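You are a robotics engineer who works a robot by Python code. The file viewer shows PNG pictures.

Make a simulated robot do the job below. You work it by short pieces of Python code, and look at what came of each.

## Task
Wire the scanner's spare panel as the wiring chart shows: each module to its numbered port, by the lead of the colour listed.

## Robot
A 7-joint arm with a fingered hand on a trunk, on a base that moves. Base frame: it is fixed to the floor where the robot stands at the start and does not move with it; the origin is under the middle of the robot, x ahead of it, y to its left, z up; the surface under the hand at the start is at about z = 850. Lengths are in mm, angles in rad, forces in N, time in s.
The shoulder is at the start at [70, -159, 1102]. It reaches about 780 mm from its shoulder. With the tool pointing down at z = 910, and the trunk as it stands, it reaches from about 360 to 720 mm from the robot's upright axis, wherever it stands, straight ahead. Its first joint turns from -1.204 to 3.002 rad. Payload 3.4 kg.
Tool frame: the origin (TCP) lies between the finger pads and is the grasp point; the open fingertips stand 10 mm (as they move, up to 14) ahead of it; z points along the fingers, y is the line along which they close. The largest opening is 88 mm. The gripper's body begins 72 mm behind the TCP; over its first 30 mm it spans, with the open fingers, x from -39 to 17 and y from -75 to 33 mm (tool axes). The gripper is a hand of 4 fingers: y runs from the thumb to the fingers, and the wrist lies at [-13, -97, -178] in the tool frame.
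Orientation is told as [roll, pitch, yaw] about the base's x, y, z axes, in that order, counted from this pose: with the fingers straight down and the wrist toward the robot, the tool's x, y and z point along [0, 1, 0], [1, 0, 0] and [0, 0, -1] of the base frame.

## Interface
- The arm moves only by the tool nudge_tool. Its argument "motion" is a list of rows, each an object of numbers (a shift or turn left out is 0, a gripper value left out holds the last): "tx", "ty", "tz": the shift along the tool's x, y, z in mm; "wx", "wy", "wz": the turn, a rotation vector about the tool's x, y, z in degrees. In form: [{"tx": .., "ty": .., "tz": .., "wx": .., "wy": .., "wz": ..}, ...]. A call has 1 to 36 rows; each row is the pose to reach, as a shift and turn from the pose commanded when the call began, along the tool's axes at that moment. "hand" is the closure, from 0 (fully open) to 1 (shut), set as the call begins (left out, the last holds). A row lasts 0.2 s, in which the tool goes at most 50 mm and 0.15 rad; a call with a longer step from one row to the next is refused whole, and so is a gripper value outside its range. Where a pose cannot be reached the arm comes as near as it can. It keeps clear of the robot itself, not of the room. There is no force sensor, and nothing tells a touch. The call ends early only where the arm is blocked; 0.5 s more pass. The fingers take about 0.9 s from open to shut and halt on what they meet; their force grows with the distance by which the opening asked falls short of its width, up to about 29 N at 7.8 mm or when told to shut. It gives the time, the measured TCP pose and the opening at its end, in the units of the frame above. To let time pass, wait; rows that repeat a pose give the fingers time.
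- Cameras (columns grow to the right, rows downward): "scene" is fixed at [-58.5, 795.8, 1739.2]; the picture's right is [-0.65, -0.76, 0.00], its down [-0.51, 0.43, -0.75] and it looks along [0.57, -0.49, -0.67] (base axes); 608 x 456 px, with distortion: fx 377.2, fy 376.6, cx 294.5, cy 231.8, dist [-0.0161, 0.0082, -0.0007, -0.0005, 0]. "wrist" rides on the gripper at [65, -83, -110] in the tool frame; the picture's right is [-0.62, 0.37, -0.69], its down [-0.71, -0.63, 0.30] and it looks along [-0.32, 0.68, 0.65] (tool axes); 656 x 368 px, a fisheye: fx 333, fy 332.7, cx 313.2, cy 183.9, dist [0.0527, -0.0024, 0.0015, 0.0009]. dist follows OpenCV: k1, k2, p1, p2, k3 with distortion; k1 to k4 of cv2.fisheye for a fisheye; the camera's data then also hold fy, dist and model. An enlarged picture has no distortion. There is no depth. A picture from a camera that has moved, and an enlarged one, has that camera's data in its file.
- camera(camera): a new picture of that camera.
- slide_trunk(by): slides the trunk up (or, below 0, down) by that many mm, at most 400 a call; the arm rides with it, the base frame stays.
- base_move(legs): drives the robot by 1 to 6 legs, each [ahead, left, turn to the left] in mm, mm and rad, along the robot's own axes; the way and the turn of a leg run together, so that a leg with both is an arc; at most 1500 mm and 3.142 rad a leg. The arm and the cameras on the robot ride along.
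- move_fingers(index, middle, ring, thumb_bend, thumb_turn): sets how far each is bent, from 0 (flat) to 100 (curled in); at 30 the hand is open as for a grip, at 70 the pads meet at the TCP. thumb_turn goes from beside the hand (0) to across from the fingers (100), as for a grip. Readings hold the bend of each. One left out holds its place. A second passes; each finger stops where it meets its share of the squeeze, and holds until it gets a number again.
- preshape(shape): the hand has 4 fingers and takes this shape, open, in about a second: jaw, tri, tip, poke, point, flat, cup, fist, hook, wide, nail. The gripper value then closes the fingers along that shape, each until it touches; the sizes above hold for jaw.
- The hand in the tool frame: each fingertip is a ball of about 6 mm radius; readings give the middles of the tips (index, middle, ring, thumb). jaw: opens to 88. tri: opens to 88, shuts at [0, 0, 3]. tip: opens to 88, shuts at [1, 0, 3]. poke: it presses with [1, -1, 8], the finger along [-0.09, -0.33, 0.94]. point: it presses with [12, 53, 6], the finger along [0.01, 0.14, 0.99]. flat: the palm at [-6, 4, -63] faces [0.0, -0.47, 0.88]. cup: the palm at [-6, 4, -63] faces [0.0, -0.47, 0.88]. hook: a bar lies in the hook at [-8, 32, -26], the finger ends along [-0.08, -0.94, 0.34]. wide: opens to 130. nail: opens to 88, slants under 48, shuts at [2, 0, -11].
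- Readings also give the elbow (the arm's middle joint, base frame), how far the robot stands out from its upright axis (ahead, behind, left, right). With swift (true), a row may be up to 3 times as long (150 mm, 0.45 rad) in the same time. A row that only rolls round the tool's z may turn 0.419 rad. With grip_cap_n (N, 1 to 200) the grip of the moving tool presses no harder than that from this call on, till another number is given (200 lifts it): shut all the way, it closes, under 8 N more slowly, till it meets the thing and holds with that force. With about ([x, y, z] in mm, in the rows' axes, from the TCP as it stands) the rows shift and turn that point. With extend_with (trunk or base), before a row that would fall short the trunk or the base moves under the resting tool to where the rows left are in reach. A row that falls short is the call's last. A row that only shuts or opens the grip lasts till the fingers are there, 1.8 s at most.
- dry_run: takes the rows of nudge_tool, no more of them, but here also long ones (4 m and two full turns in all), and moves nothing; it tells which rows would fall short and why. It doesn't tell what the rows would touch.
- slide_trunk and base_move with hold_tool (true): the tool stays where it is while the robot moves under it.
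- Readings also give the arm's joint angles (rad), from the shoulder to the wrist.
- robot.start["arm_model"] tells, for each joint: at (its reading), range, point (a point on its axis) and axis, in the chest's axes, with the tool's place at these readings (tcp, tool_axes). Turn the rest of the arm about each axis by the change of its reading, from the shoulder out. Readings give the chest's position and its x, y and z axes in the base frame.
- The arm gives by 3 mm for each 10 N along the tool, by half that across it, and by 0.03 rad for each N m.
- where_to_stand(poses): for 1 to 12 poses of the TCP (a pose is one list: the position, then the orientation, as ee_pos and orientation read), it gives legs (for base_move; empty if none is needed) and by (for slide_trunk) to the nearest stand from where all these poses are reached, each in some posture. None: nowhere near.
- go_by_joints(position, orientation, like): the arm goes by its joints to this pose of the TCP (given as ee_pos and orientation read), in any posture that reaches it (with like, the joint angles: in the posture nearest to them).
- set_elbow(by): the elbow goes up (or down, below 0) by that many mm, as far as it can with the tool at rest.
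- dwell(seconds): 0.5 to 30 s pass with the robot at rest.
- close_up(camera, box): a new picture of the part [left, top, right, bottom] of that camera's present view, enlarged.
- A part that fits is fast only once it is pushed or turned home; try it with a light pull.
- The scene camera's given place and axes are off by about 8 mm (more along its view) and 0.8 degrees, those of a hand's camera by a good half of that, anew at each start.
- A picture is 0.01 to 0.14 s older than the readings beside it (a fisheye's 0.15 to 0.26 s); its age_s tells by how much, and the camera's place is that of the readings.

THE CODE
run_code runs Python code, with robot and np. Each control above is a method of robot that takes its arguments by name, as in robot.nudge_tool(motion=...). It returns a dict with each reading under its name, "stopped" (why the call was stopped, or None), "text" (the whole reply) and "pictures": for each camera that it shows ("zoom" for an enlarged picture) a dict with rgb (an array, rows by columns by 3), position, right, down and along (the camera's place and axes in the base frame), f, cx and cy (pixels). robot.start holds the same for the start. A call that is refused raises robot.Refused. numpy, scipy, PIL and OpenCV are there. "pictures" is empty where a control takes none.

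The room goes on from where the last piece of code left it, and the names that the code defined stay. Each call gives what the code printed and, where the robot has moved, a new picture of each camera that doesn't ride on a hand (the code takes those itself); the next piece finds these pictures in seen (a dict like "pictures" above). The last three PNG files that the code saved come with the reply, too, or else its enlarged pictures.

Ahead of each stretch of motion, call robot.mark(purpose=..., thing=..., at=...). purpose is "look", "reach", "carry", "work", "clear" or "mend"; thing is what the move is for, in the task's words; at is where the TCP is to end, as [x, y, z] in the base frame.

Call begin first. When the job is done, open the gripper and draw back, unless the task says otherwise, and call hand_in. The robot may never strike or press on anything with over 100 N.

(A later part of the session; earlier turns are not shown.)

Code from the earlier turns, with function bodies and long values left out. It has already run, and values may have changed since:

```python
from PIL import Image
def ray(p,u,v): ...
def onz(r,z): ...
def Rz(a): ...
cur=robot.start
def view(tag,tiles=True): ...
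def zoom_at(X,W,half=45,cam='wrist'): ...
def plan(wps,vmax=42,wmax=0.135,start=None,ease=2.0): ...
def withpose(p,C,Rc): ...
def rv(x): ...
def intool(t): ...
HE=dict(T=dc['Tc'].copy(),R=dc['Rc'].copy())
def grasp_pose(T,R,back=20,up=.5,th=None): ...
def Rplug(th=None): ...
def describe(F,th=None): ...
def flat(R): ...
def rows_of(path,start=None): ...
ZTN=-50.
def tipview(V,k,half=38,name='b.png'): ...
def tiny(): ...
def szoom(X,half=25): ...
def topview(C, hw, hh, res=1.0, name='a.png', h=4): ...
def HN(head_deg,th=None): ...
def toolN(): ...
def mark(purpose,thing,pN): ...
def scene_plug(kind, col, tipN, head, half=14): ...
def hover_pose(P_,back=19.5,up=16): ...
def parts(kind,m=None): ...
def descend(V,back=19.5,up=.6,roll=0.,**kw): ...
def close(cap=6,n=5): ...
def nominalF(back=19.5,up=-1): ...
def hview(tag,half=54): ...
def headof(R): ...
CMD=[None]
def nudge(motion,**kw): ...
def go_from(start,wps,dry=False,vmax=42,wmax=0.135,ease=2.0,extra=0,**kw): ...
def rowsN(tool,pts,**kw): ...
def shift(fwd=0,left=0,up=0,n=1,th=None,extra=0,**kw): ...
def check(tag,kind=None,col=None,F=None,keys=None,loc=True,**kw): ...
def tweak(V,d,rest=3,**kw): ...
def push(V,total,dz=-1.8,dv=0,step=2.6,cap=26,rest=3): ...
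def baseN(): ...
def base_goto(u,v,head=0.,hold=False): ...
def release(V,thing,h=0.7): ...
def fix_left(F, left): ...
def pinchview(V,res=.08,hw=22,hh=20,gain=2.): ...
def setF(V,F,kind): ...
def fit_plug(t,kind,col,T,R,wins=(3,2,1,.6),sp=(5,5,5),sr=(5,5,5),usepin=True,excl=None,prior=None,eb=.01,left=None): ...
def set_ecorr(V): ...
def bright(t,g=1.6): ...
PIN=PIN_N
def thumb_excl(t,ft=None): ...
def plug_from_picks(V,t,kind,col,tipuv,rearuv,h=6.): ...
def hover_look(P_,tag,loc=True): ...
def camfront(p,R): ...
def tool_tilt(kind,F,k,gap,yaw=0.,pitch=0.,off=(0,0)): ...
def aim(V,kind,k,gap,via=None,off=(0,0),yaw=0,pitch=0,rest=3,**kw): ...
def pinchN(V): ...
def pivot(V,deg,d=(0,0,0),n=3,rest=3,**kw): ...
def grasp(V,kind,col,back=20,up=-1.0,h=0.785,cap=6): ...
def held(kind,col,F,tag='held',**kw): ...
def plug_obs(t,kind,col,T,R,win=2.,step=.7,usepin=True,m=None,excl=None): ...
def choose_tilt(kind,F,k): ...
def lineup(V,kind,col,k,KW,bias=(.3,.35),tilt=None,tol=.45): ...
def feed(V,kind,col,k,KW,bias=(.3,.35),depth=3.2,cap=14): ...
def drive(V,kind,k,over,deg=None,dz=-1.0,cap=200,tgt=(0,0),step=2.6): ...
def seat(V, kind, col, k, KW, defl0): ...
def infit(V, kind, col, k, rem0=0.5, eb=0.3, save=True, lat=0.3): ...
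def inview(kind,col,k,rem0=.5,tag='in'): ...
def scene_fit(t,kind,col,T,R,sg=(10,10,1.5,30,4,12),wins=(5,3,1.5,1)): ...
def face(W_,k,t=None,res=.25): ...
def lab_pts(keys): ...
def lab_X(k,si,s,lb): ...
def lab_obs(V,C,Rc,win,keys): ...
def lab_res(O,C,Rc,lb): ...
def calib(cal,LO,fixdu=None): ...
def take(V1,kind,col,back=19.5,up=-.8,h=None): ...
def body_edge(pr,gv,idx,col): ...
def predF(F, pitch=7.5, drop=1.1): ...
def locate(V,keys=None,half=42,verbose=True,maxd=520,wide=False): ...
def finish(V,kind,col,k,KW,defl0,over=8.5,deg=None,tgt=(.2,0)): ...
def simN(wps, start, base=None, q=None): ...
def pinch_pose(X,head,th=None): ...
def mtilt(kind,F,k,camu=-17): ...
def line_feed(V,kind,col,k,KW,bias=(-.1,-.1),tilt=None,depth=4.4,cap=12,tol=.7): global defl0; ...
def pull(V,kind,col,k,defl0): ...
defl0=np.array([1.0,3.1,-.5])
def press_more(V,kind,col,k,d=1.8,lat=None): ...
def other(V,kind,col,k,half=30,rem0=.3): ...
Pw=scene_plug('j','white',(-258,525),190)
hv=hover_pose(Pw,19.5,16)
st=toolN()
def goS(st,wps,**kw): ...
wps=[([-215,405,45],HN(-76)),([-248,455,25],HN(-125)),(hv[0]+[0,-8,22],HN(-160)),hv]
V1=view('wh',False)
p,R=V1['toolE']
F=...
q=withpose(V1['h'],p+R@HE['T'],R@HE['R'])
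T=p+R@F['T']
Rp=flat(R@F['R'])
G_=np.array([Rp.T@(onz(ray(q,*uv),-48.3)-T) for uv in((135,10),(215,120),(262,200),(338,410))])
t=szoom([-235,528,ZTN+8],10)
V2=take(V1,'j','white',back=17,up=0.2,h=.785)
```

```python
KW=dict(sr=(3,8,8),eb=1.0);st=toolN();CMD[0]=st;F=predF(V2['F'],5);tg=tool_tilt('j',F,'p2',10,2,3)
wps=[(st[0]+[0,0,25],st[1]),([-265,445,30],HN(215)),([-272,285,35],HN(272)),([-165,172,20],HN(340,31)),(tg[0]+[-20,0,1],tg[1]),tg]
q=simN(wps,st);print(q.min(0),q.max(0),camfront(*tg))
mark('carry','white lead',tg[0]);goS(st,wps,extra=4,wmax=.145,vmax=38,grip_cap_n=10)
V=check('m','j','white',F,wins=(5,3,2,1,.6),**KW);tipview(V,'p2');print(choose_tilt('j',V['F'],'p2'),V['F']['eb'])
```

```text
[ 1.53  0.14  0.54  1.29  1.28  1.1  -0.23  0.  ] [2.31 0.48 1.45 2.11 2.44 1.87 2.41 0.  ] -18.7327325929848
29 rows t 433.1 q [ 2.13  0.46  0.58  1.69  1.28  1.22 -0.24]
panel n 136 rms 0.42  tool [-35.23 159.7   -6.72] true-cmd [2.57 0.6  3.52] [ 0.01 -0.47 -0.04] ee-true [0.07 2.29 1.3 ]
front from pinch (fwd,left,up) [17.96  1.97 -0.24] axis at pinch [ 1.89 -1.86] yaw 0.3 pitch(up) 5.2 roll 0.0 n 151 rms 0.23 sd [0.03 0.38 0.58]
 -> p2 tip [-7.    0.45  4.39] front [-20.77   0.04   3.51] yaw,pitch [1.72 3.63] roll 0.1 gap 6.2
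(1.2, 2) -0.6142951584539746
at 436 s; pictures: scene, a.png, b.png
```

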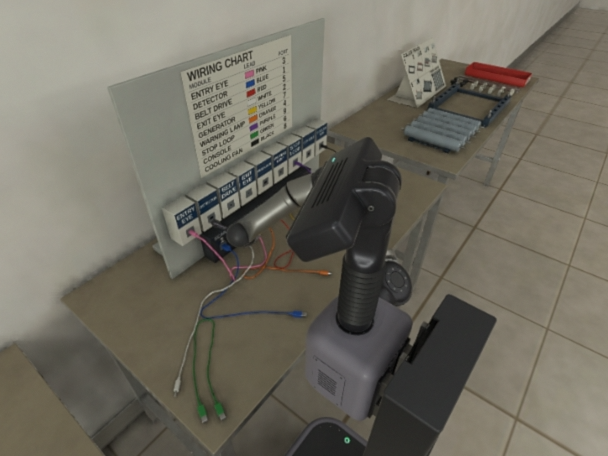

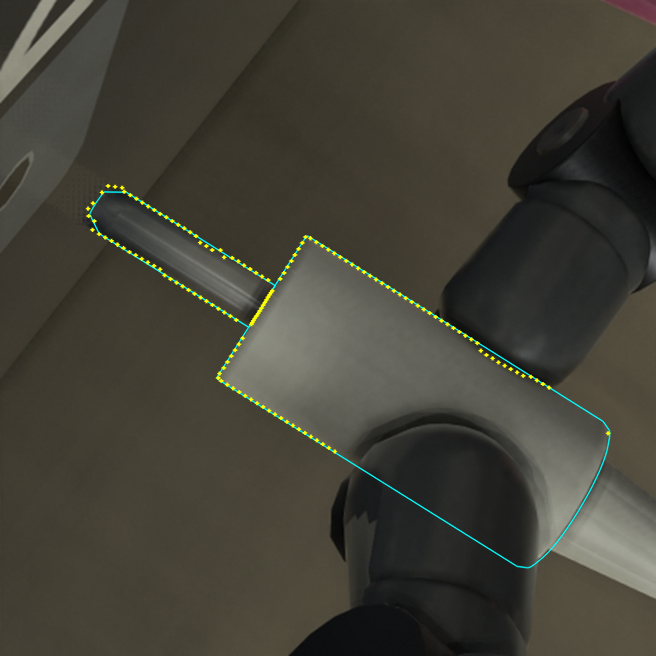

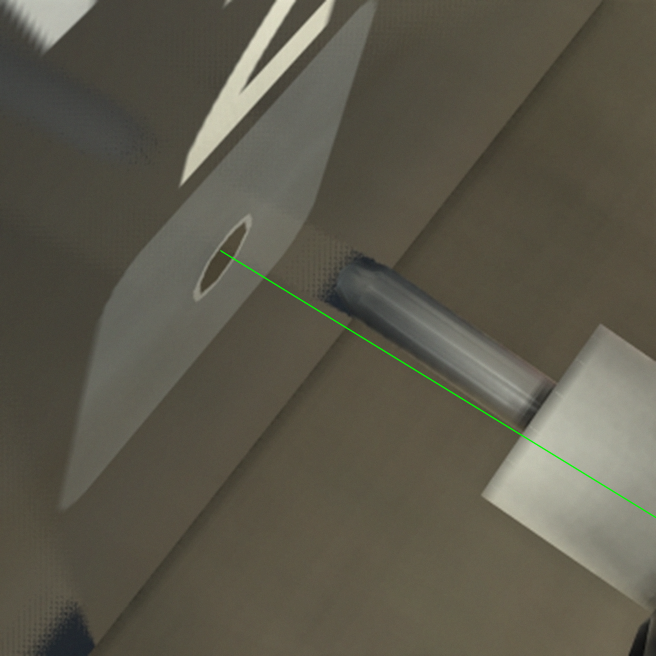

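```python
KW=dict(sr=(3,8,8),eb=.7,left=(1.9,.5))
V=check('m','j','white',V['F'],**KW)
V,ok=line_feed(V,'j','white','p2',KW,bias=(-.1,-.1),tilt=(1.3,2.8),depth=4.4,tol=.85);print(ok)
if ok: V,ok=finish(V,'j','white','p2',KW,defl0,over=8.8,tgt=(.5,0))
tipview(V,'p2');pass
```

```text
panel n 140 rms 0.24  tool [-35.15 159.51  -6.62] true-cmd [2.64 0.41 3.62] [ 0.08 -0.49 -0.03] ee-true [-0.    2.49  1.2 ]
front from pinch (fwd,left,up) [17.95  1.49 -1.08] axis at pinch [ 2.04 -3.2 ] yaw -1.8 pitch(up) 6.7 roll 0.2 n 154 rms 0.26 sd [0.03 0.27 0.4 ]
 -> p2 tip [-6.98 -0.72  4.03] front [-20.72  -0.65   2.78] yaw,pitch [-0.29  5.2 ] roll 0.3 gap 6.2
tilt 1.3 2.8
6 rows t 437.1 q [ 2.12  0.46  0.59  1.65  1.31  1.21 -0.32]
panel n 123 rms 0.37  tool [-30.81 159.29  -8.85] true-cmd [2.89 0.4  4.2 ] [ 0.14 -0.6  -0.22] ee-true [1.3  1.86 1.83]
front from pinch (fwd,left,up) [17.69  1.25 -3.1 ] axis at pinch [ 1.51 -4.86] yaw -0.8 pitch(up) 5.7 roll 0.1 n 141 rms 0.25 sd [0.04 0.2  0.31]
 -> p2 tip [-2.66 -0.25 -1.6 ] front [-16.44  -0.74  -2.05] yaw,pitch [2.03 1.87] roll 0.0 gap 5.8
panel n 128 rms 0.38  tool [-30.7  159.02  -7.86] true-cmd [ 2.39 -0.02  3.7 ] [ 0.11 -0.62 -0.22] ee-true [0.25 1.49 0.94]
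front from pinch (fwd,left,up) [18.24  0.83 -4.25] axis at pinch [ 2.2  -5.92] yaw -4.3 pitch(up) 5.2 roll 0.5 n 134 rms 0.17 sd [0.04 0.27 0.4 ]
 -> p2 tip [-2.05 -1.75 -1.89] front [-15.84  -1.4   -2.24] yaw,pitch [-1.44  1.42] roll 0.1 gap 4.4
panel n 128 rms 0.25  tool [-30.15 161.67  -6.15] true-cmd [2.88 0.98 3.62] [-0.03 -0.59 -0.26] ee-true [1.35 1.17 1.73]
front from pinch (fwd,left,up) [18.22  2.82 -4.07] axis at pinch [ 2.27 -5.4 ] yaw 1.7 pitch(up) 4.2 roll -0.0 n 138 rms 0.29 sd [0.04 0.3  0.46]
 -> p2 tip [-1.64  4.34 -0.27] front [-15.39   3.25  -0.35] yaw,pitch [4.53 0.33] roll -0.1 gap 4.2
False
at 443 s; pictures: scene, a.png, b.png
```

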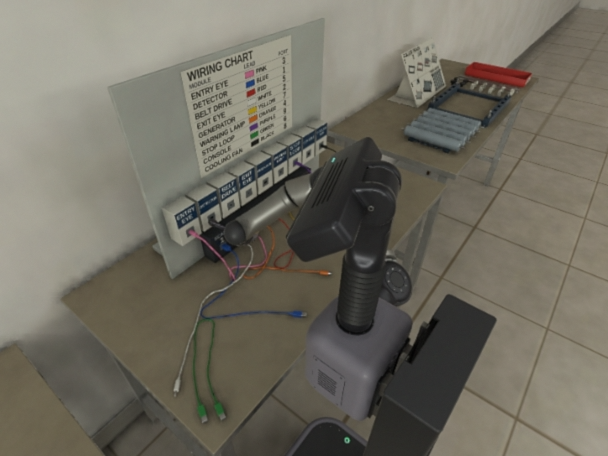

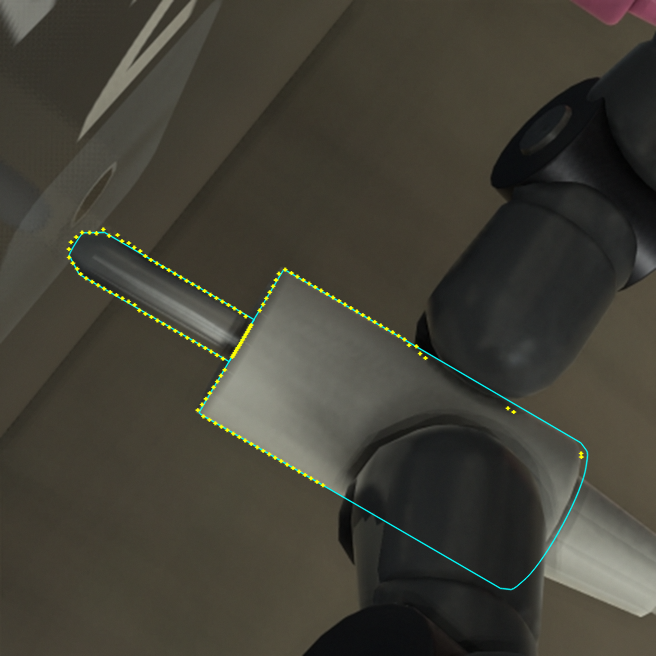

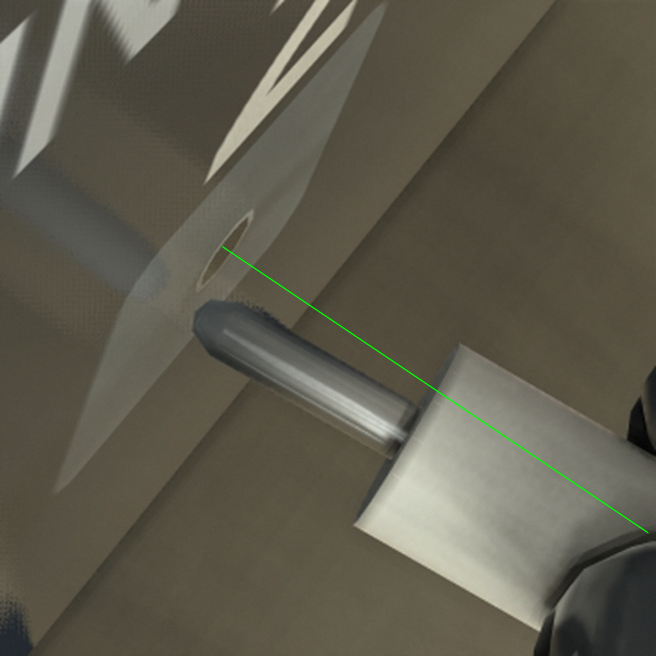

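```python
set_ecorr(V);st=V['tool'];CMD[0]=st;g=grasp_pose(np.array([-235,200,ZTN+6]),Rz(np.radians(305)),18,4.5)
wps=[(st[0]+[-60,8,6],HN(352,31)),(g[0]+[10,0,26],HN(312)),g]
mark('mend','white lead',g[0]);goS(st,wps,vmax=34,wmax=.145,extra=1)
shift(0,0,0,hand=.74,extra=3)
V2=view('wh2',False);V2['toolE']=toolN();V2['h']=zoom_at(PIN+Rplug()@[9,0,-3],intool(V2['W']),70);Image.fromarray(bright(V2['h'],1.3)).save('b.png')
topview([-220,380],300,200,.65,'c.png',h=3);pass
```

```text
11 rows t 445.3 q [2.02 0.34 0.72 1.97 1.89 1.6  0.85]
at 447 s; pictures: scene, b.png, c.png
```

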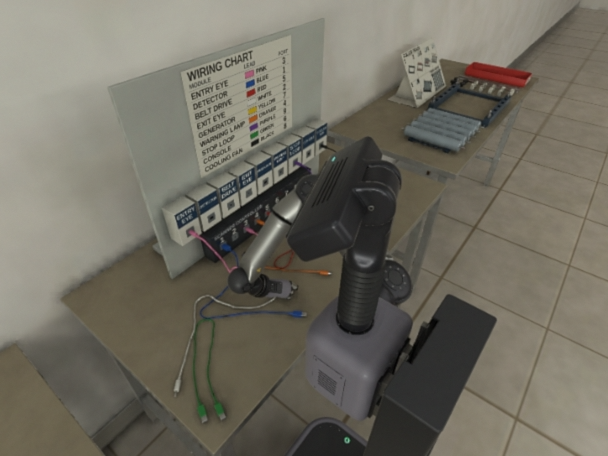

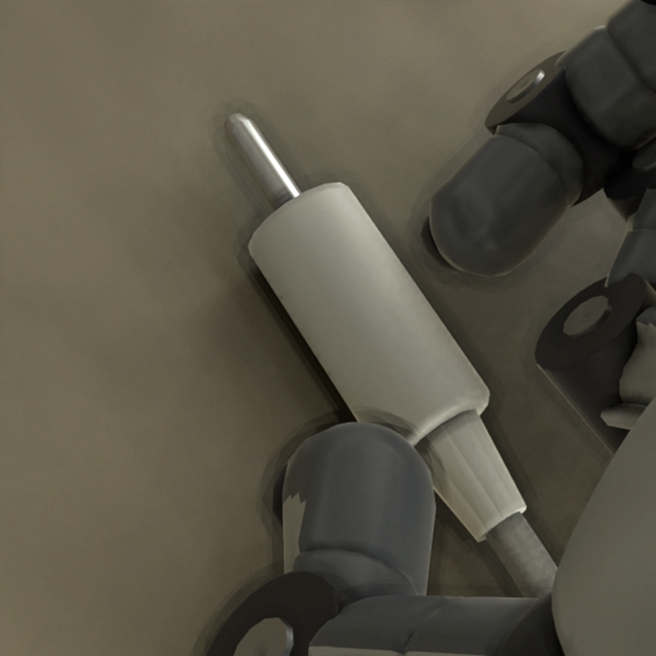

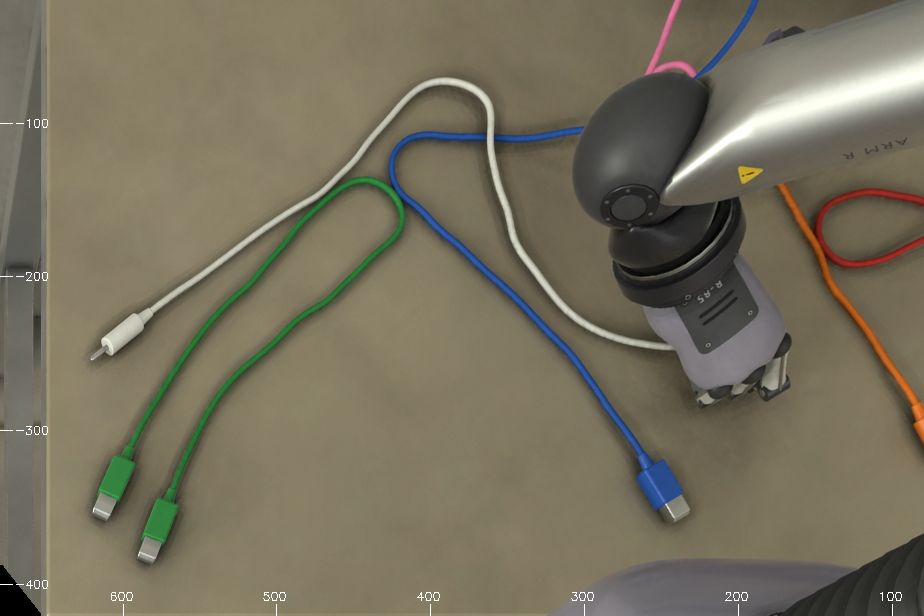

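```python
F=fit_plug(V2['h'],'j','white',PIN+Rplug()@[16,-9,-4],Rplug()@Rz(np.radians(-31)),wins=(6,4,3,2,1,.6),sp=(6,6,1),sr=(1,2,15),excl=thumb_excl(V2['h']),eb=.7);describe(F);Image.fromarray(F['im']).save('b.png')
p,R=V2['toolE'];Tk=p+R@F['T'];Rk=flat(R@F['R']);print(Tk,F['eb'])
if F['n']>110 and F['rms']<.6:
    g=grasp_pose(Tk,Rk,19.5,-1.6);print(g[0]-p);mark('reach','white lead',g[0])
    goS((p,R),[(g[0]+[0,0,6],g[1]),g],vmax=5,wmax=.13,ease=.6,extra=1);close(6,4)
    V2=check('grip','j','white',nominalF(19.5,0),loc=False,wins=(4,3,2,1,.6),sr=(2,6,6),eb=.7);print('gap',cur['finger_gap'],cur['fingertips'][0],cur['fingertips'][3],'read-cmd',toolN()[0]-CMD[0][0],V2['F']['eb'])
```

```text
front from pinch (fwd,left,up) [16.82 -9.28 -5.24] axis at pinch [ 1.16 -5.03] yaw -31.8 pitch(up) -0.6 roll -0.0 n 158 rms 0.12 sd [0.25 0.31 0.53]
[-243.08  192.71  -44.31] 0.6968839624327473
[-0.95 -0.3  -6.82]
8 rows t 449.0 q [1.94 0.39 0.72 1.7  2.18 1.62 1.04]
front from pinch (fwd,left,up) [20.    2.32 -0.  ] axis at pinch [ 1.7  -0.12] yaw 1.8 pitch(up) 0.3 roll -0.0 n 144 rms 0.16 sd [0.04 0.26 0.38]
gap 8.7 [2.8, 8.3, -11.3] [3.0, -13.1, -12.0] read-cmd [-1.64 -2.07  1.62] 0.8660407607606706
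at 451 s; pictures: scene, b.png, a.png
```

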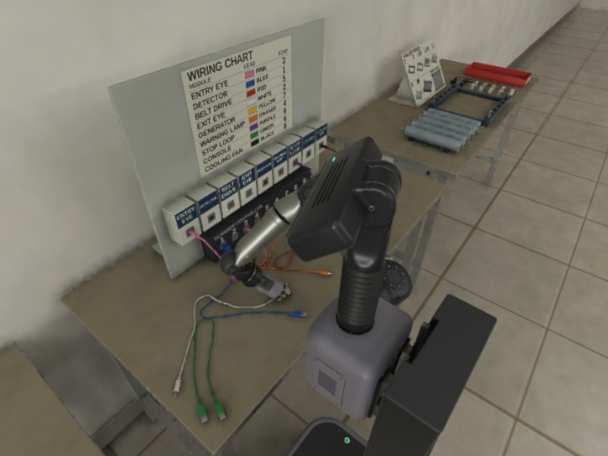

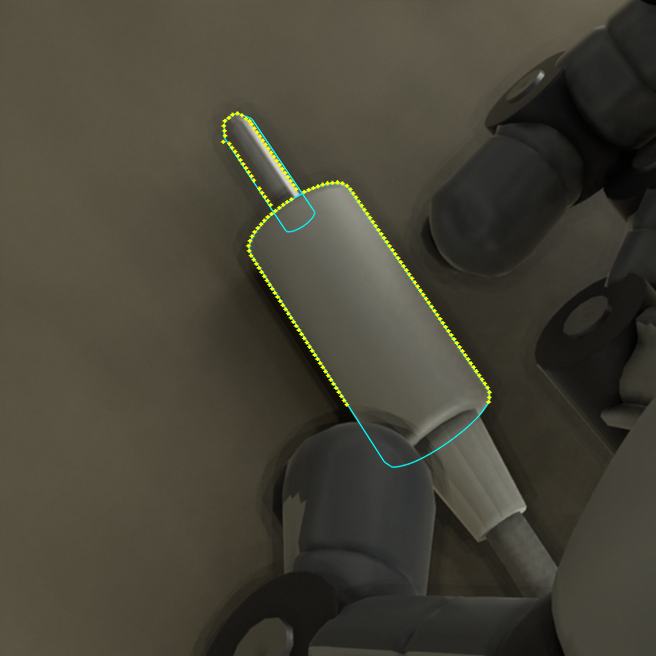

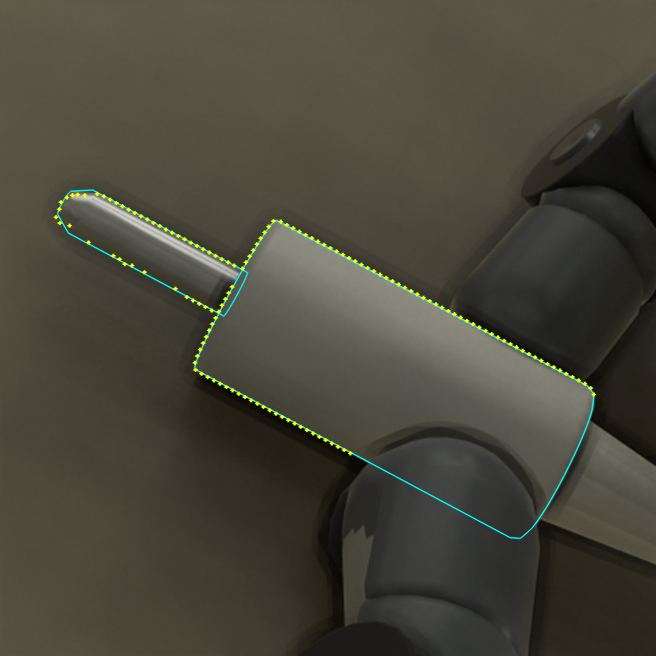

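```python
def pinch_up(F):
    Rn=Rplug();d=Rn.T@F['R'][:,0];T=Rn.T@(F['T']-PIN);return (T-d*T[0]/d[0])[2]
KW=dict(sr=(3,8,8),eb=.7,left=(1.9,.5));st=toolN();CMD[0]=st;F=predF(V2['F'],2.5);tg=tool_tilt('j',F,'p2',8,1,1.5)
wps=[(st[0]+[0,0,24],st[1]),([-165,170,8],HN(335,30)),(tg[0]+[-20,0,1],tg[1]),tg]
mark('carry','white lead',tg[0]);goS(st,wps,extra=3,wmax=.145,vmax=36,grip_cap_n=8)
V=check('m','j','white',F,wins=(5,3,2,1,.6),**KW);ok=False
if pinch_up(V['F'])>-2.8 and V['ok']:
    V,ok=line_feed(V,'j','white','p2',KW,bias=(-.1,-.1),depth=4.4,tol=.85,cap=11);print(ok)
if ok: V,ok=finish(V,'j','white','p2',KW,defl0,over=8.8,tgt=(.5,0))
tipview(V,'p2');pass
```

```text
17 rows t 454.4 q [ 2.11  0.48  0.61  1.7   1.26  1.25 -0.21]
panel n 141 rms 0.36  tool [-37.75 159.02 -10.57] true-cmd [ 0.82 -0.52  0.14] [-0.14 -0.15 -0.24] ee-true [0.87 1.37 1.55]
front from pinch (fwd,left,up) [20.79  2.31 -0.34] axis at pinch [ 2.12 -1.22] yaw 0.5 pitch(up) 2.4 roll -0.0 n 154 rms 0.22 sd [0.05 0.27 0.4 ]
 -> p2 tip [-6.75 -0.39  0.07] front [-20.55  -0.58  -0.31] yaw,pitch [0.77 1.58] roll -0.1 gap 6.3
tilt 0.0 0
5 rows t 455.5 q [ 2.1   0.47  0.62  1.65  1.3   1.25 -0.26]
panel n 131 rms 0.16  tool [-33.78 159.79  -9.99] true-cmd [ 0.85 -0.5  -0.11] [-0.04 -0.25 -0.01] ee-true [0.72 0.9  1.17]
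front from pinch (fwd,left,up) [20.63  1.85 -0.95] axis at pinch [ 2.23 -1.64] yaw -1.0 pitch(up) 1.9 roll 0.1 n 155 rms 0.19 sd [0.04 0.25 0.38]
 -> p2 tip [-2.69 -0.77 -0.89] front [-16.48  -0.46  -0.78] yaw,pitch [-1.32 -0.44] roll 0.1 gap 6.3
panel n 124 rms 0.32  tool [-32.72 160.32  -8.74] true-cmd [ 1.31 -0.64  0.35] [ 0.05 -0.31  0.  ] ee-true [-0.99  0.7   1.22]
front from pinch (fwd,left,up) [20.66  1.66 -0.94] axis at pinch [ 2.14 -1.9 ] yaw -1.3 pitch(up) 2.7 roll 0.1 n 153 rms 0.16 sd [0.04 0.2  0.3 ]
 -> p2 tip [-1.61 -0.52  0.6 ] front [-15.4   -0.13   0.5 ] yaw,pitch [-1.6  0.4] roll 0.2 gap 6.2
panel n 126 rms 0.26  tool [-27.55 160.8   -9.82] true-cmd [ 0.48 -0.58  0.21] [-0.17 -0.33 -0.1 ] ee-true [-0.09  1.12  1.6 ]
front from pinch (fwd,left,up) [20.9   1.75 -0.48] axis at pinch [ 2.11 -1.41] yaw -1.0 pitch(up) 2.6 roll 0.1 n 128 rms 0.17 sd [0.04 0.31 0.46]
 -> p2 tip [ 3.83  0.12 -0.05] front [-9.97  0.44 -0.13] yaw,pitch [-1.34  0.3 ] roll -0.0 gap 5.3
pinch [-30.79   0.93  -0.23] camfront -5.4
True
pivot 6.1 push 18.8
panel n 114 rms 0.19  tool [-14.04 160.39  -9.1 ] true-cmd [-5.78 -0.59  1.41] [ 0.04 -0.1  -0.24] ee-true [-0.21  0.77  0.68]
in in-socket fit: front [-0.32  0.03 -0.08] yaw,pitch [-0.05  0.59] n 97 rms 0.31 eb 0.55 fwd 18.1
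defl [-7.1   0.05  1.05] 3.9 camfront -5.0
at 462 s; pictures: scene, a.png, b.png
```

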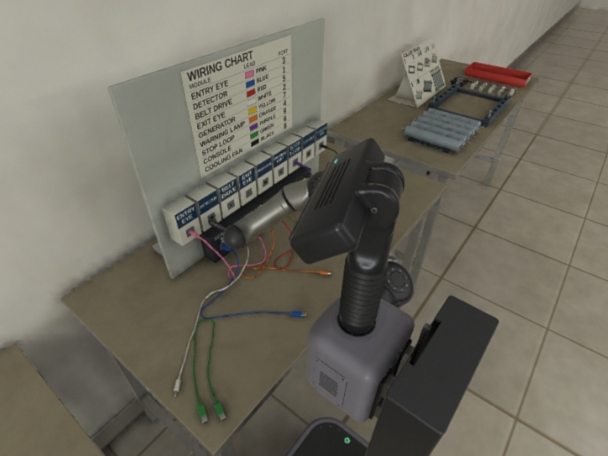

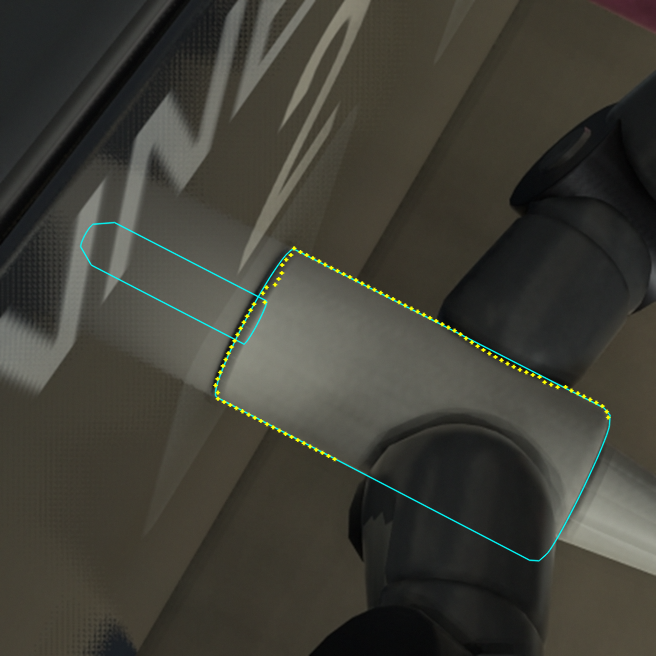

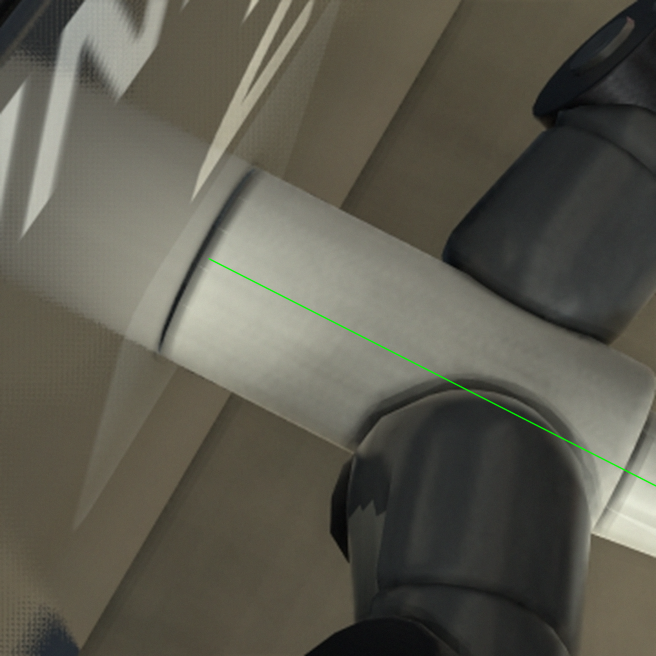

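```python
V=pull(V,'j','white','p2',defl0);Vp2=V;tipview(V,'p2',name='a.png')
topview([-220,360],320,210,.62,'b.png',h=3)
Pw=scene_plug('j','white',(-254,620),130);Image.fromarray(Pw['im']).save('c.png')
```

```text
panel n 117 rms 0.34  tool [-16.48 160.48  -9.5 ] true-cmd [ 2.88 -0.5  -0.07] [-0.02 -0.09 -0.12] ee-true [-0.55  1.09  0.58]
pull in-socket fit: front [-0.28  0.19 -0.21] yaw,pitch [-1.2   0.97] n 100 rms 0.24 eb 0.59 fwd 20.5
after pull: gap 0.28 defl [ 1.57  0.14 -0.42]
white front [-246.5   611.41  -44.  ] head 128.5 n 78
at 464 s; pictures: scene, a.png, b.png, c.png
```

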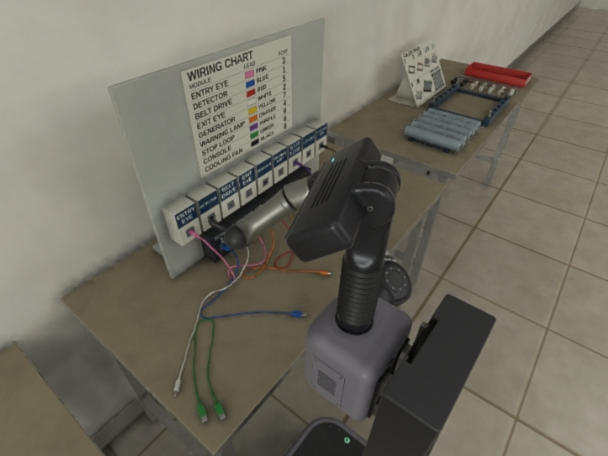

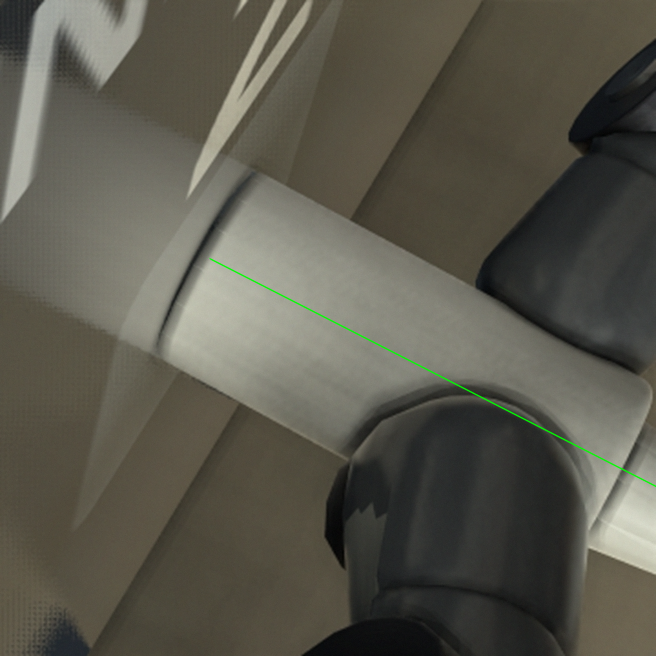

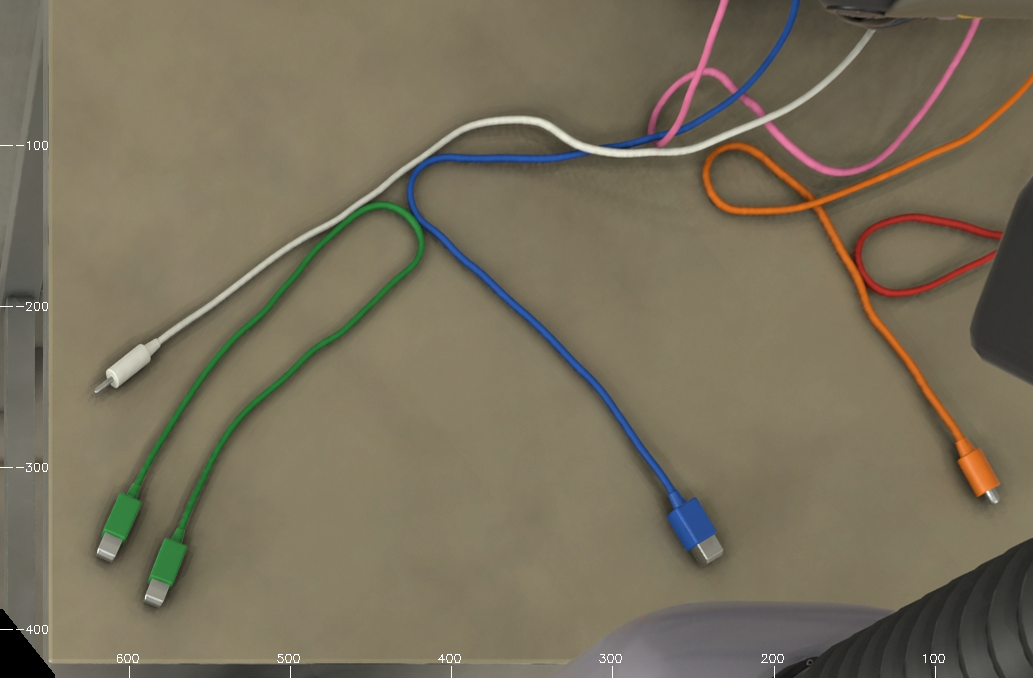

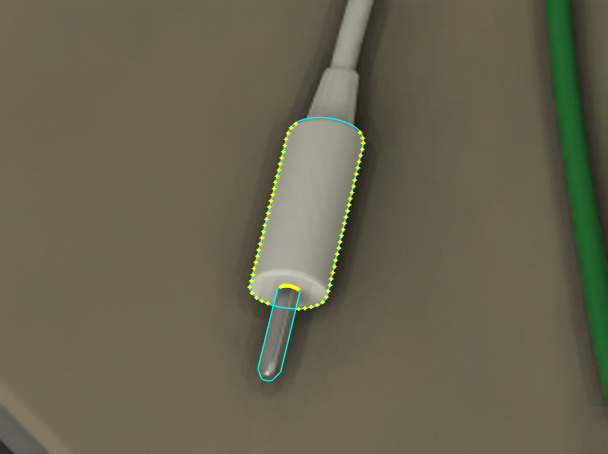

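```python
set_ecorr(Vp2);st=Vp2['tool'];hv=hover_pose(Pw,19.5,17)
wps=[(st[0]+[-10,0,20],st[1]),([-135,175,55],HN(10,31)),([-195,380,60],HN(65)),(hv[0]+[6,-18,25],HN(118)),hv]
q=simN(wps,st);print(q.min(0),q.max(0))
r=robot.dry_run(motion=rows_of(plan(wps,45,.145,start=st),st));print(r['text'][:200])
if 'every row is in reach' in r['text']:
    release(Vp2,'white lead',0.68);CMD[0]=st
    mark('reach','white lead',hv[0]);goS(st,wps,extra=4,wmax=.145,vmax=45)
    V1=hover_look(Pw,'white3')
else: tiny()
```

```text
[ 1.89  0.09  0.55  1.66  0.79  0.31 -1.28  0.  ] [ 2.53  0.84  1.09  2.49  1.22  1.34 -0.14  0.04]
every row is in reach
fingertips at the last pose, as now bent (base frame): [[468.0, 722.0, 872.0], [484.0, 697.0, 902.0], [494.0, 686.0, 900.0], [456.0, 708.0, 874.0]]
24 rows t 470.1 q [ 2.01 -0.    0.87  1.85  0.57  0.21 -0.85]
front from pinch (fwd,left,up) [ 15.93  -4.62 -17.09] axis at pinch [ -4.61 -17.11] yaw -0.0 pitch(up) 0.1 roll -0.1 n 169 rms 0.10 sd [0.03 0.22 0.34]
plug by readings [-244.51  611.91  -44.16] expected [-246.5   611.41  -44.  ]
at 470 s; pictures: scene, a.png
```

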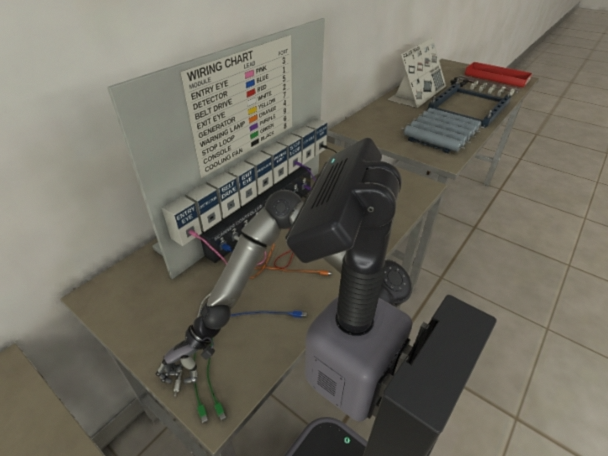

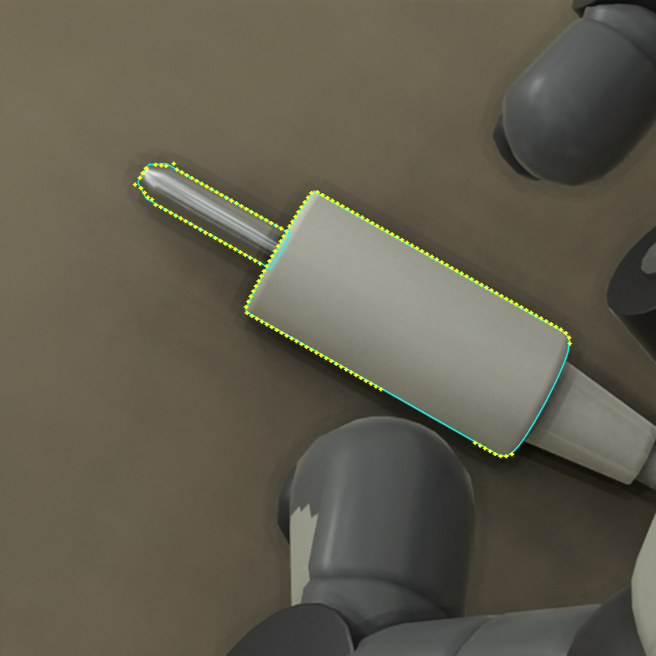

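```python
V2=take(V1,'j','white',back=19.5,up=-1.6,h=.765)
```

```text
6 rows t 471.5 q [ 1.95 -0.01  0.86  1.81  0.54  0.21 -0.86]
front from pinch (fwd,left,up) [20.02  2.19 -0.35] axis at pinch [ 1.44 -0.45] yaw 2.1 pitch(up) 0.3 roll -0.0 n 158 rms 0.15 sd [0.04 0.21 0.32]
gap 8.3 [2.7, 8.0, -10.7] [2.9, -12.2, -11.8] read-cmd [-2.94  0.31  2.16]
at 473 s; pictures: scene, a.png
```

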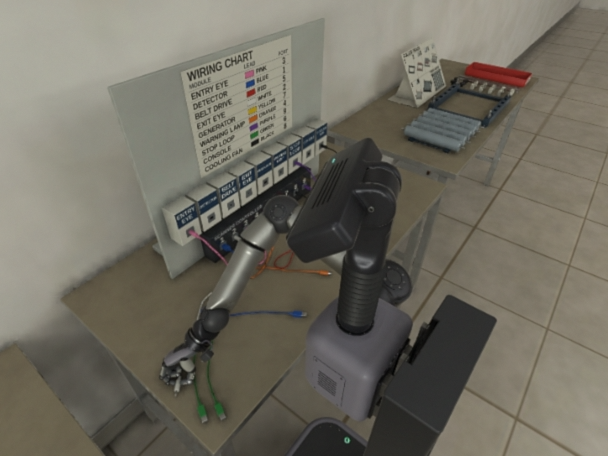

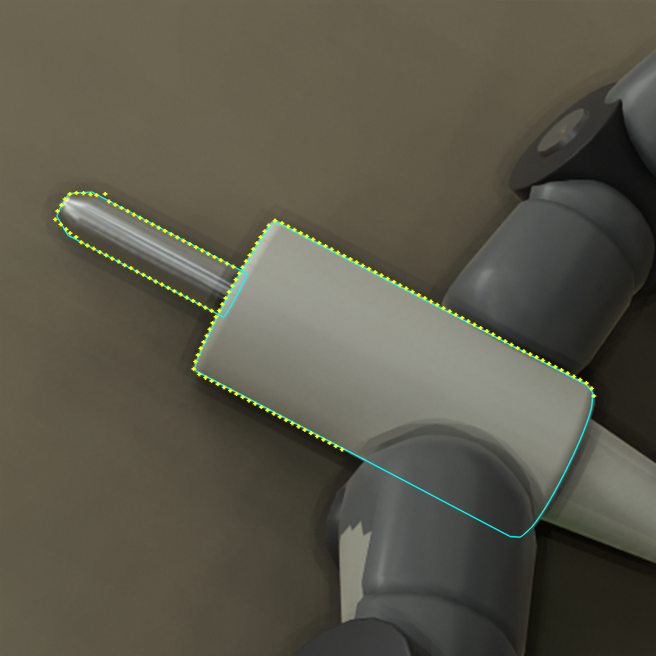

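```python
KW=dict(sr=(3,8,8),eb=.7,left=(1.9,.5));st=toolN();CMD[0]=st;F=predF(V2['F'],7);tg=tool_tilt('j',F,'m4',9,2,3)
wps=[(st[0]+[3,-5,25],st[1]),([-200,470,60],HN(98)),([-160,270,120],HN(38)),(tg[0]+[-45,12,3],HN(6,31)),tg]
q=simN(wps,st);print(q.min(0),q.max(0))
mark('carry','white lead',tg[0]);goS(st,wps,extra=3,wmax=.145,vmax=40,grip_cap_n=8)
V=check('m','j','white',F,wins=(5,3,2,1,.6),**KW);ok=False
if pinch_up(V['F'])>-2.8 and V['ok']:
    V,ok=line_feed(V,'j','white','m4',KW,bias=(-.1,-.1),depth=4.4,tol=.85,cap=11);print(ok)
if ok: V,ok=finish(V,'j','white','m4',KW,defl0,over=8.8,tgt=(.5,0))
tipview(V,'m4');pass
```

```text
[ 1.98  0.01  0.85  1.65  0.56  0.21 -0.87  0.  ] [ 2.39  1.14  1.    2.4   1.2   1.55 -0.61  0.  ]
24 rows t 478.2 q [ 2.46  0.64  0.5   1.65  1.46  1.25 -0.69]
plates {'m3': 30, 'm4': 38, 'm5': 35, 'm6': 40, 'p2': 24, 'p3': 26, 'p4': 25, 'p5': 26, 'p6': 27} sd [0.01 0.03 0.03] cam u -28.0
panel n 269 rms 0.22  tool [-38.42  77.23 116.66] true-cmd [ 1.58  0.18 -4.09] [ 0.16  0.01 -0.02] ee-true [0.37 2.   1.02]
front from pinch (fwd,left,up) [20.05  2.7   0.56] axis at pinch [ 1.8  -1.24] yaw 2.6 pitch(up) 5.1 roll -0.2 n 162 rms 0.24 sd [0.03 0.26 0.4 ]
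 -> m4 tip [-7.65  1.25 -4.99] front [-21.42   0.28  -5.27] yaw,pitch [4.03 1.14] roll 0.1 gap 6.3
tilt 0.6 1.0
6 rows t 479.5 q [ 2.44  0.6   0.52  1.59  1.5   1.28 -0.67]
plates {'m3': 28, 'm4': 38, 'm5': 36, 'm6': 40, 'p2': 10, 'p3': 24, 'p4': 24, 'p5': 22, 'p6': 29} sd [0.01 0.04 0.05] cam u -19.0
panel n 251 rms 0.12  tool [-34.07  76.9  121.83] true-cmd [ 0.99 -0.64 -4.04] [ 0.34 -0.08  0.14] ee-true [0.98 1.1  1.75]
front from pinch (fwd,left,up) [20.16  3.09  1.  ] axis at pinch [ 1.71 -1.17] yaw 3.9 pitch(up) 6.1 roll -0.4 n 161 rms 0.16 sd [0.02 0.27 0.41]
 -> m4 tip [-2.98 -0.13  0.84] front [-16.76  -0.64   0.33] yaw,pitch [2.12 2.12] roll 0.1 gap 6.2
plates {'m3': 27, 'm4': 39, 'm5': 34, 'm6': 40, 'p2': 10, 'p3': 24, 'p4': 24, 'p5': 21, 'p6': 29} sd [0.02 0.04 0.06] cam u -18.6
panel n 242 rms 0.28  tool [-33.61  76.62 120.75] true-cmd [ 0.85 -0.95 -4.18] [ 0.31 -0.11  0.14] ee-true [2.06 1.5  1.93]
front from pinch (fwd,left,up) [20.16  3.07  0.99] axis at pinch [ 1.67 -1.23] yaw 4.0 pitch(up) 6.3 roll -0.4 n 159 rms 0.20 sd [0.03 0.22 0.32]
 -> m4 tip [-2.53 -0.43 -0.22] front [-16.31  -0.94  -0.76] yaw,pitch [2.15 2.26] roll 0.1 gap 6.2
plates {'m3': 22, 'm4': 38, 'm5': 35, 'm6': 38, 'p2': 10, 'p3': 20, 'p4': 20, 'p5': 16, 'p6': 9} sd [0.02 0.05 0.08] cam u -13.1
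panel n 208 rms 0.23  tool [-28.02  76.75 121.63] true-cmd [-0.48 -1.13 -3.19] [ 0.29 -0.15  0.15] ee-true [1.61 2.75 1.45]
front from pinch (fwd,left,up) [19.92  3.33  0.4 ] axis at pinch [ 1.89 -1.28] yaw 4.2 pitch(up) 4.8 roll -0.4 n 136 rms 0.18 sd [0.04 0.38 0.58]
 -> m4 tip [ 2.8   0.03 -0.23] front [-10.99  -0.53  -0.44] yaw,pitch [2.35 0.84] roll 0.1 gap 5.7
pinch [-31.05  -1.36  -0.73] camfront 0.5
True
pivot 6.8 push 19.8
plates {'m4': 36, 'm5': 34, 'm6': 36, 'p3': 14, 'p4': 20, 'p5': 9, 'p6': 9} sd [0.03 0.12 0.2 ] cam u -13.2
panel n 158 rms 0.23  tool [-13.38  78.08 122.26] true-cmd [-6.78 -1.57 -2.67] [ 0.   -0.16 -0.12] ee-true [-0.93  1.92  1.42]
in in-socket fit: front [-0.59 -0.    0.01] yaw,pitch [ 0.19 -0.02] n 75 rms 0.90 eb 0.22 fwd 17.1
defl [-7.64 -0.62  1.51] 4.5 camfront -0.5
at 485 s; pictures: scene, a.png, b.png
```

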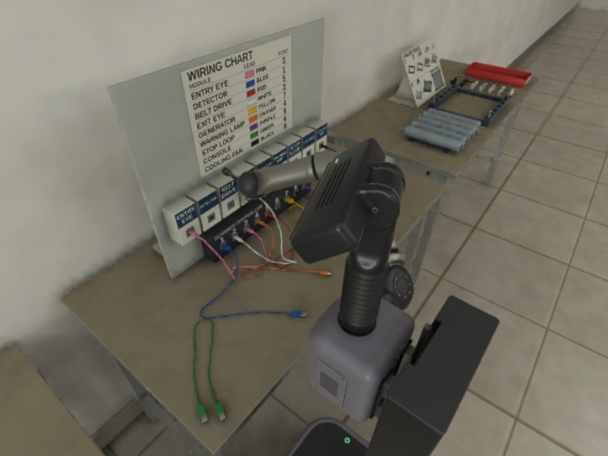

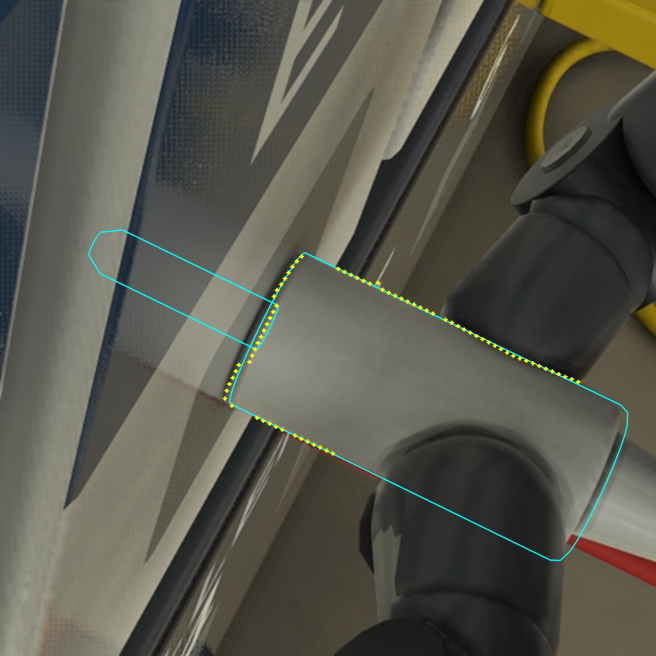

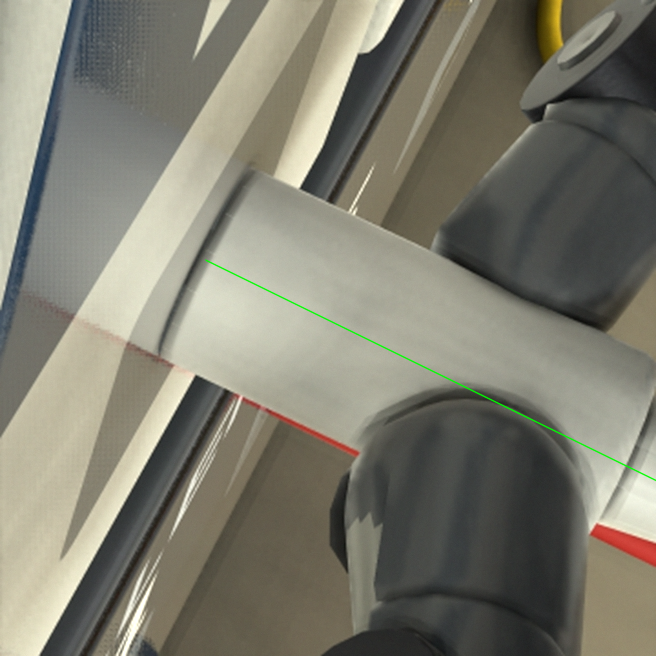

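```python
V=pull(V,'j','white','m4',defl0);Vm4=V;tipview(V,'m4',name='a.png')
topview([-220,300],340,210,.62,'b.png',h=3)
Pb=scene_plug('u','blue',(-355,238),207);Image.fromarray(Pb['im']).save('c.png')
```

```text
plates {'m4': 36, 'm5': 36, 'm6': 40, 'p3': 24, 'p4': 24, 'p5': 14, 'p6': 21} sd [0.02 0.09 0.09] cam u -16.2
panel n 195 rms 0.18  tool [-16.51  78.03 121.76] true-cmd [ 1.72 -0.97 -4.72] [0.07 0.01 0.08] ee-true [0.81 1.61 1.62]
pull in-socket fit: front [-0.49  0.16 -0.12] yaw,pitch [-0.58  0.12] n 85 rms 0.44 eb -0.16 fwd 20.2
after pull: gap 0.49 defl [ 0.87 -0.02 -0.54]
blue front [-347.4   246.71  -44.  ] head -149.1 n 70
at 487 s; pictures: scene, a.png, b.png, c.png
```

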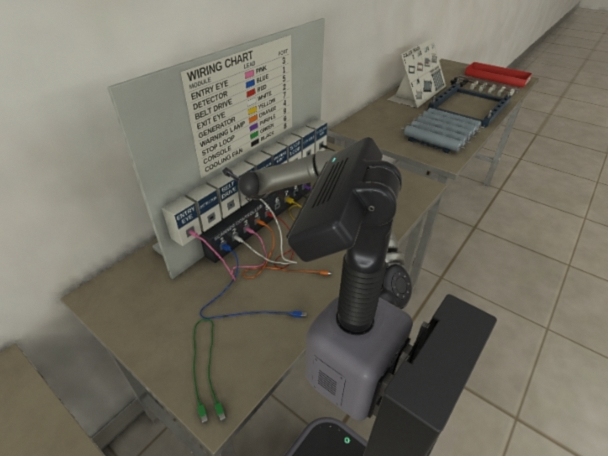

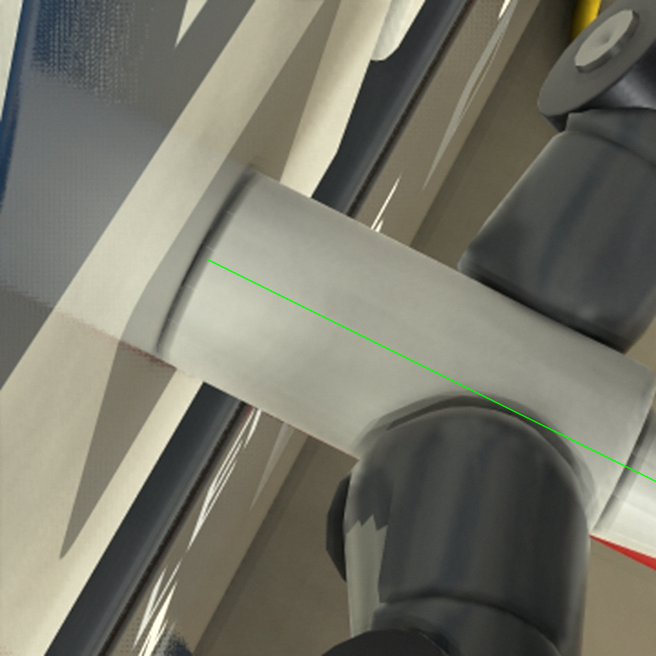

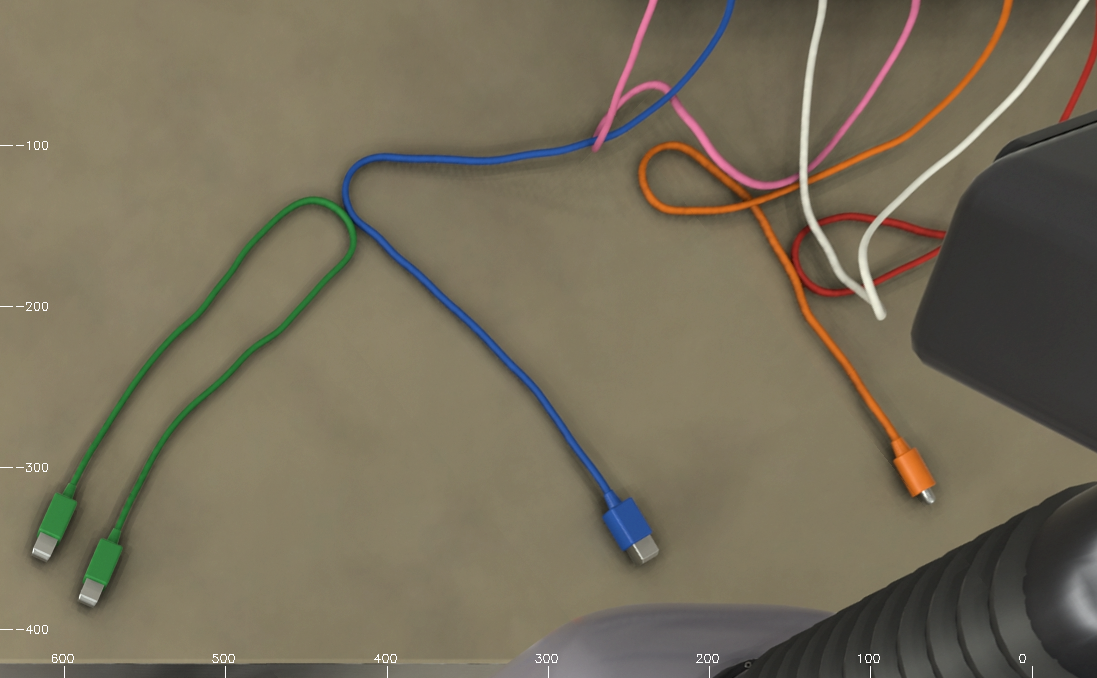

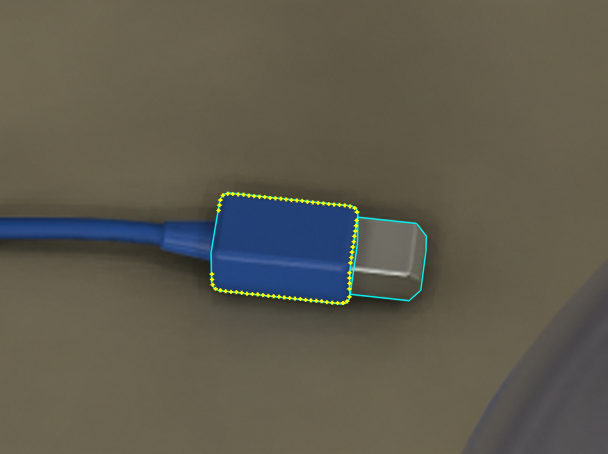

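```python
def goto_plug(Vprev,thing,P_,mids,back=19.5,hrel=.68,tag='hov'):
    set_ecorr(Vprev);st=Vprev['tool'];hv=hover_pose(P_,back,17);wps=[(st[0]+[-10,0,20],st[1])]+mids+[hv]
    q=simN(wps,st);print(q.min(0),q.max(0))
    r=robot.dry_run(motion=rows_of(plan(wps,45,.145,start=st),st))
    if 'every row is in reach' not in r['text']: raise RuntimeError(r['text'][:400])
    release(Vprev,thing,hrel);CMD[0]=st
    mark('reach',P_['col']+' lead',hv[0]);goS(st,wps,extra=4,wmax=.145,vmax=45)
    return hover_look(P_,tag)
V1=goto_plug(Vm4,'white lead',Pb,[([-130,105,150],HN(-22)),([-270,200,80],HN(-92)),([-318,250,15],HN(-138))],back=20)
```

```text
[ 1.91  0.42  0.52  1.61  1.4   1.25 -0.56  0.  ] [2.61 0.89 0.86 1.99 2.57 1.81 1.89 0.  ]
25 rows t 494.1 q [2.12 0.73 0.6  2.   2.62 1.2  1.73]
front from pinch (fwd,left,up) [ 17.17   0.36 -19.88] axis at pinch [  0.35 -19.94] yaw 0.0 pitch(up) 0.2 roll 0.7 n 112 rms 0.16 sd [0.02 0.16 0.26]
plug by readings [-347.06  248.25  -44.2 ] expected [-347.4   246.71  -44.  ]
at 494 s; pictures: scene, a.png
```

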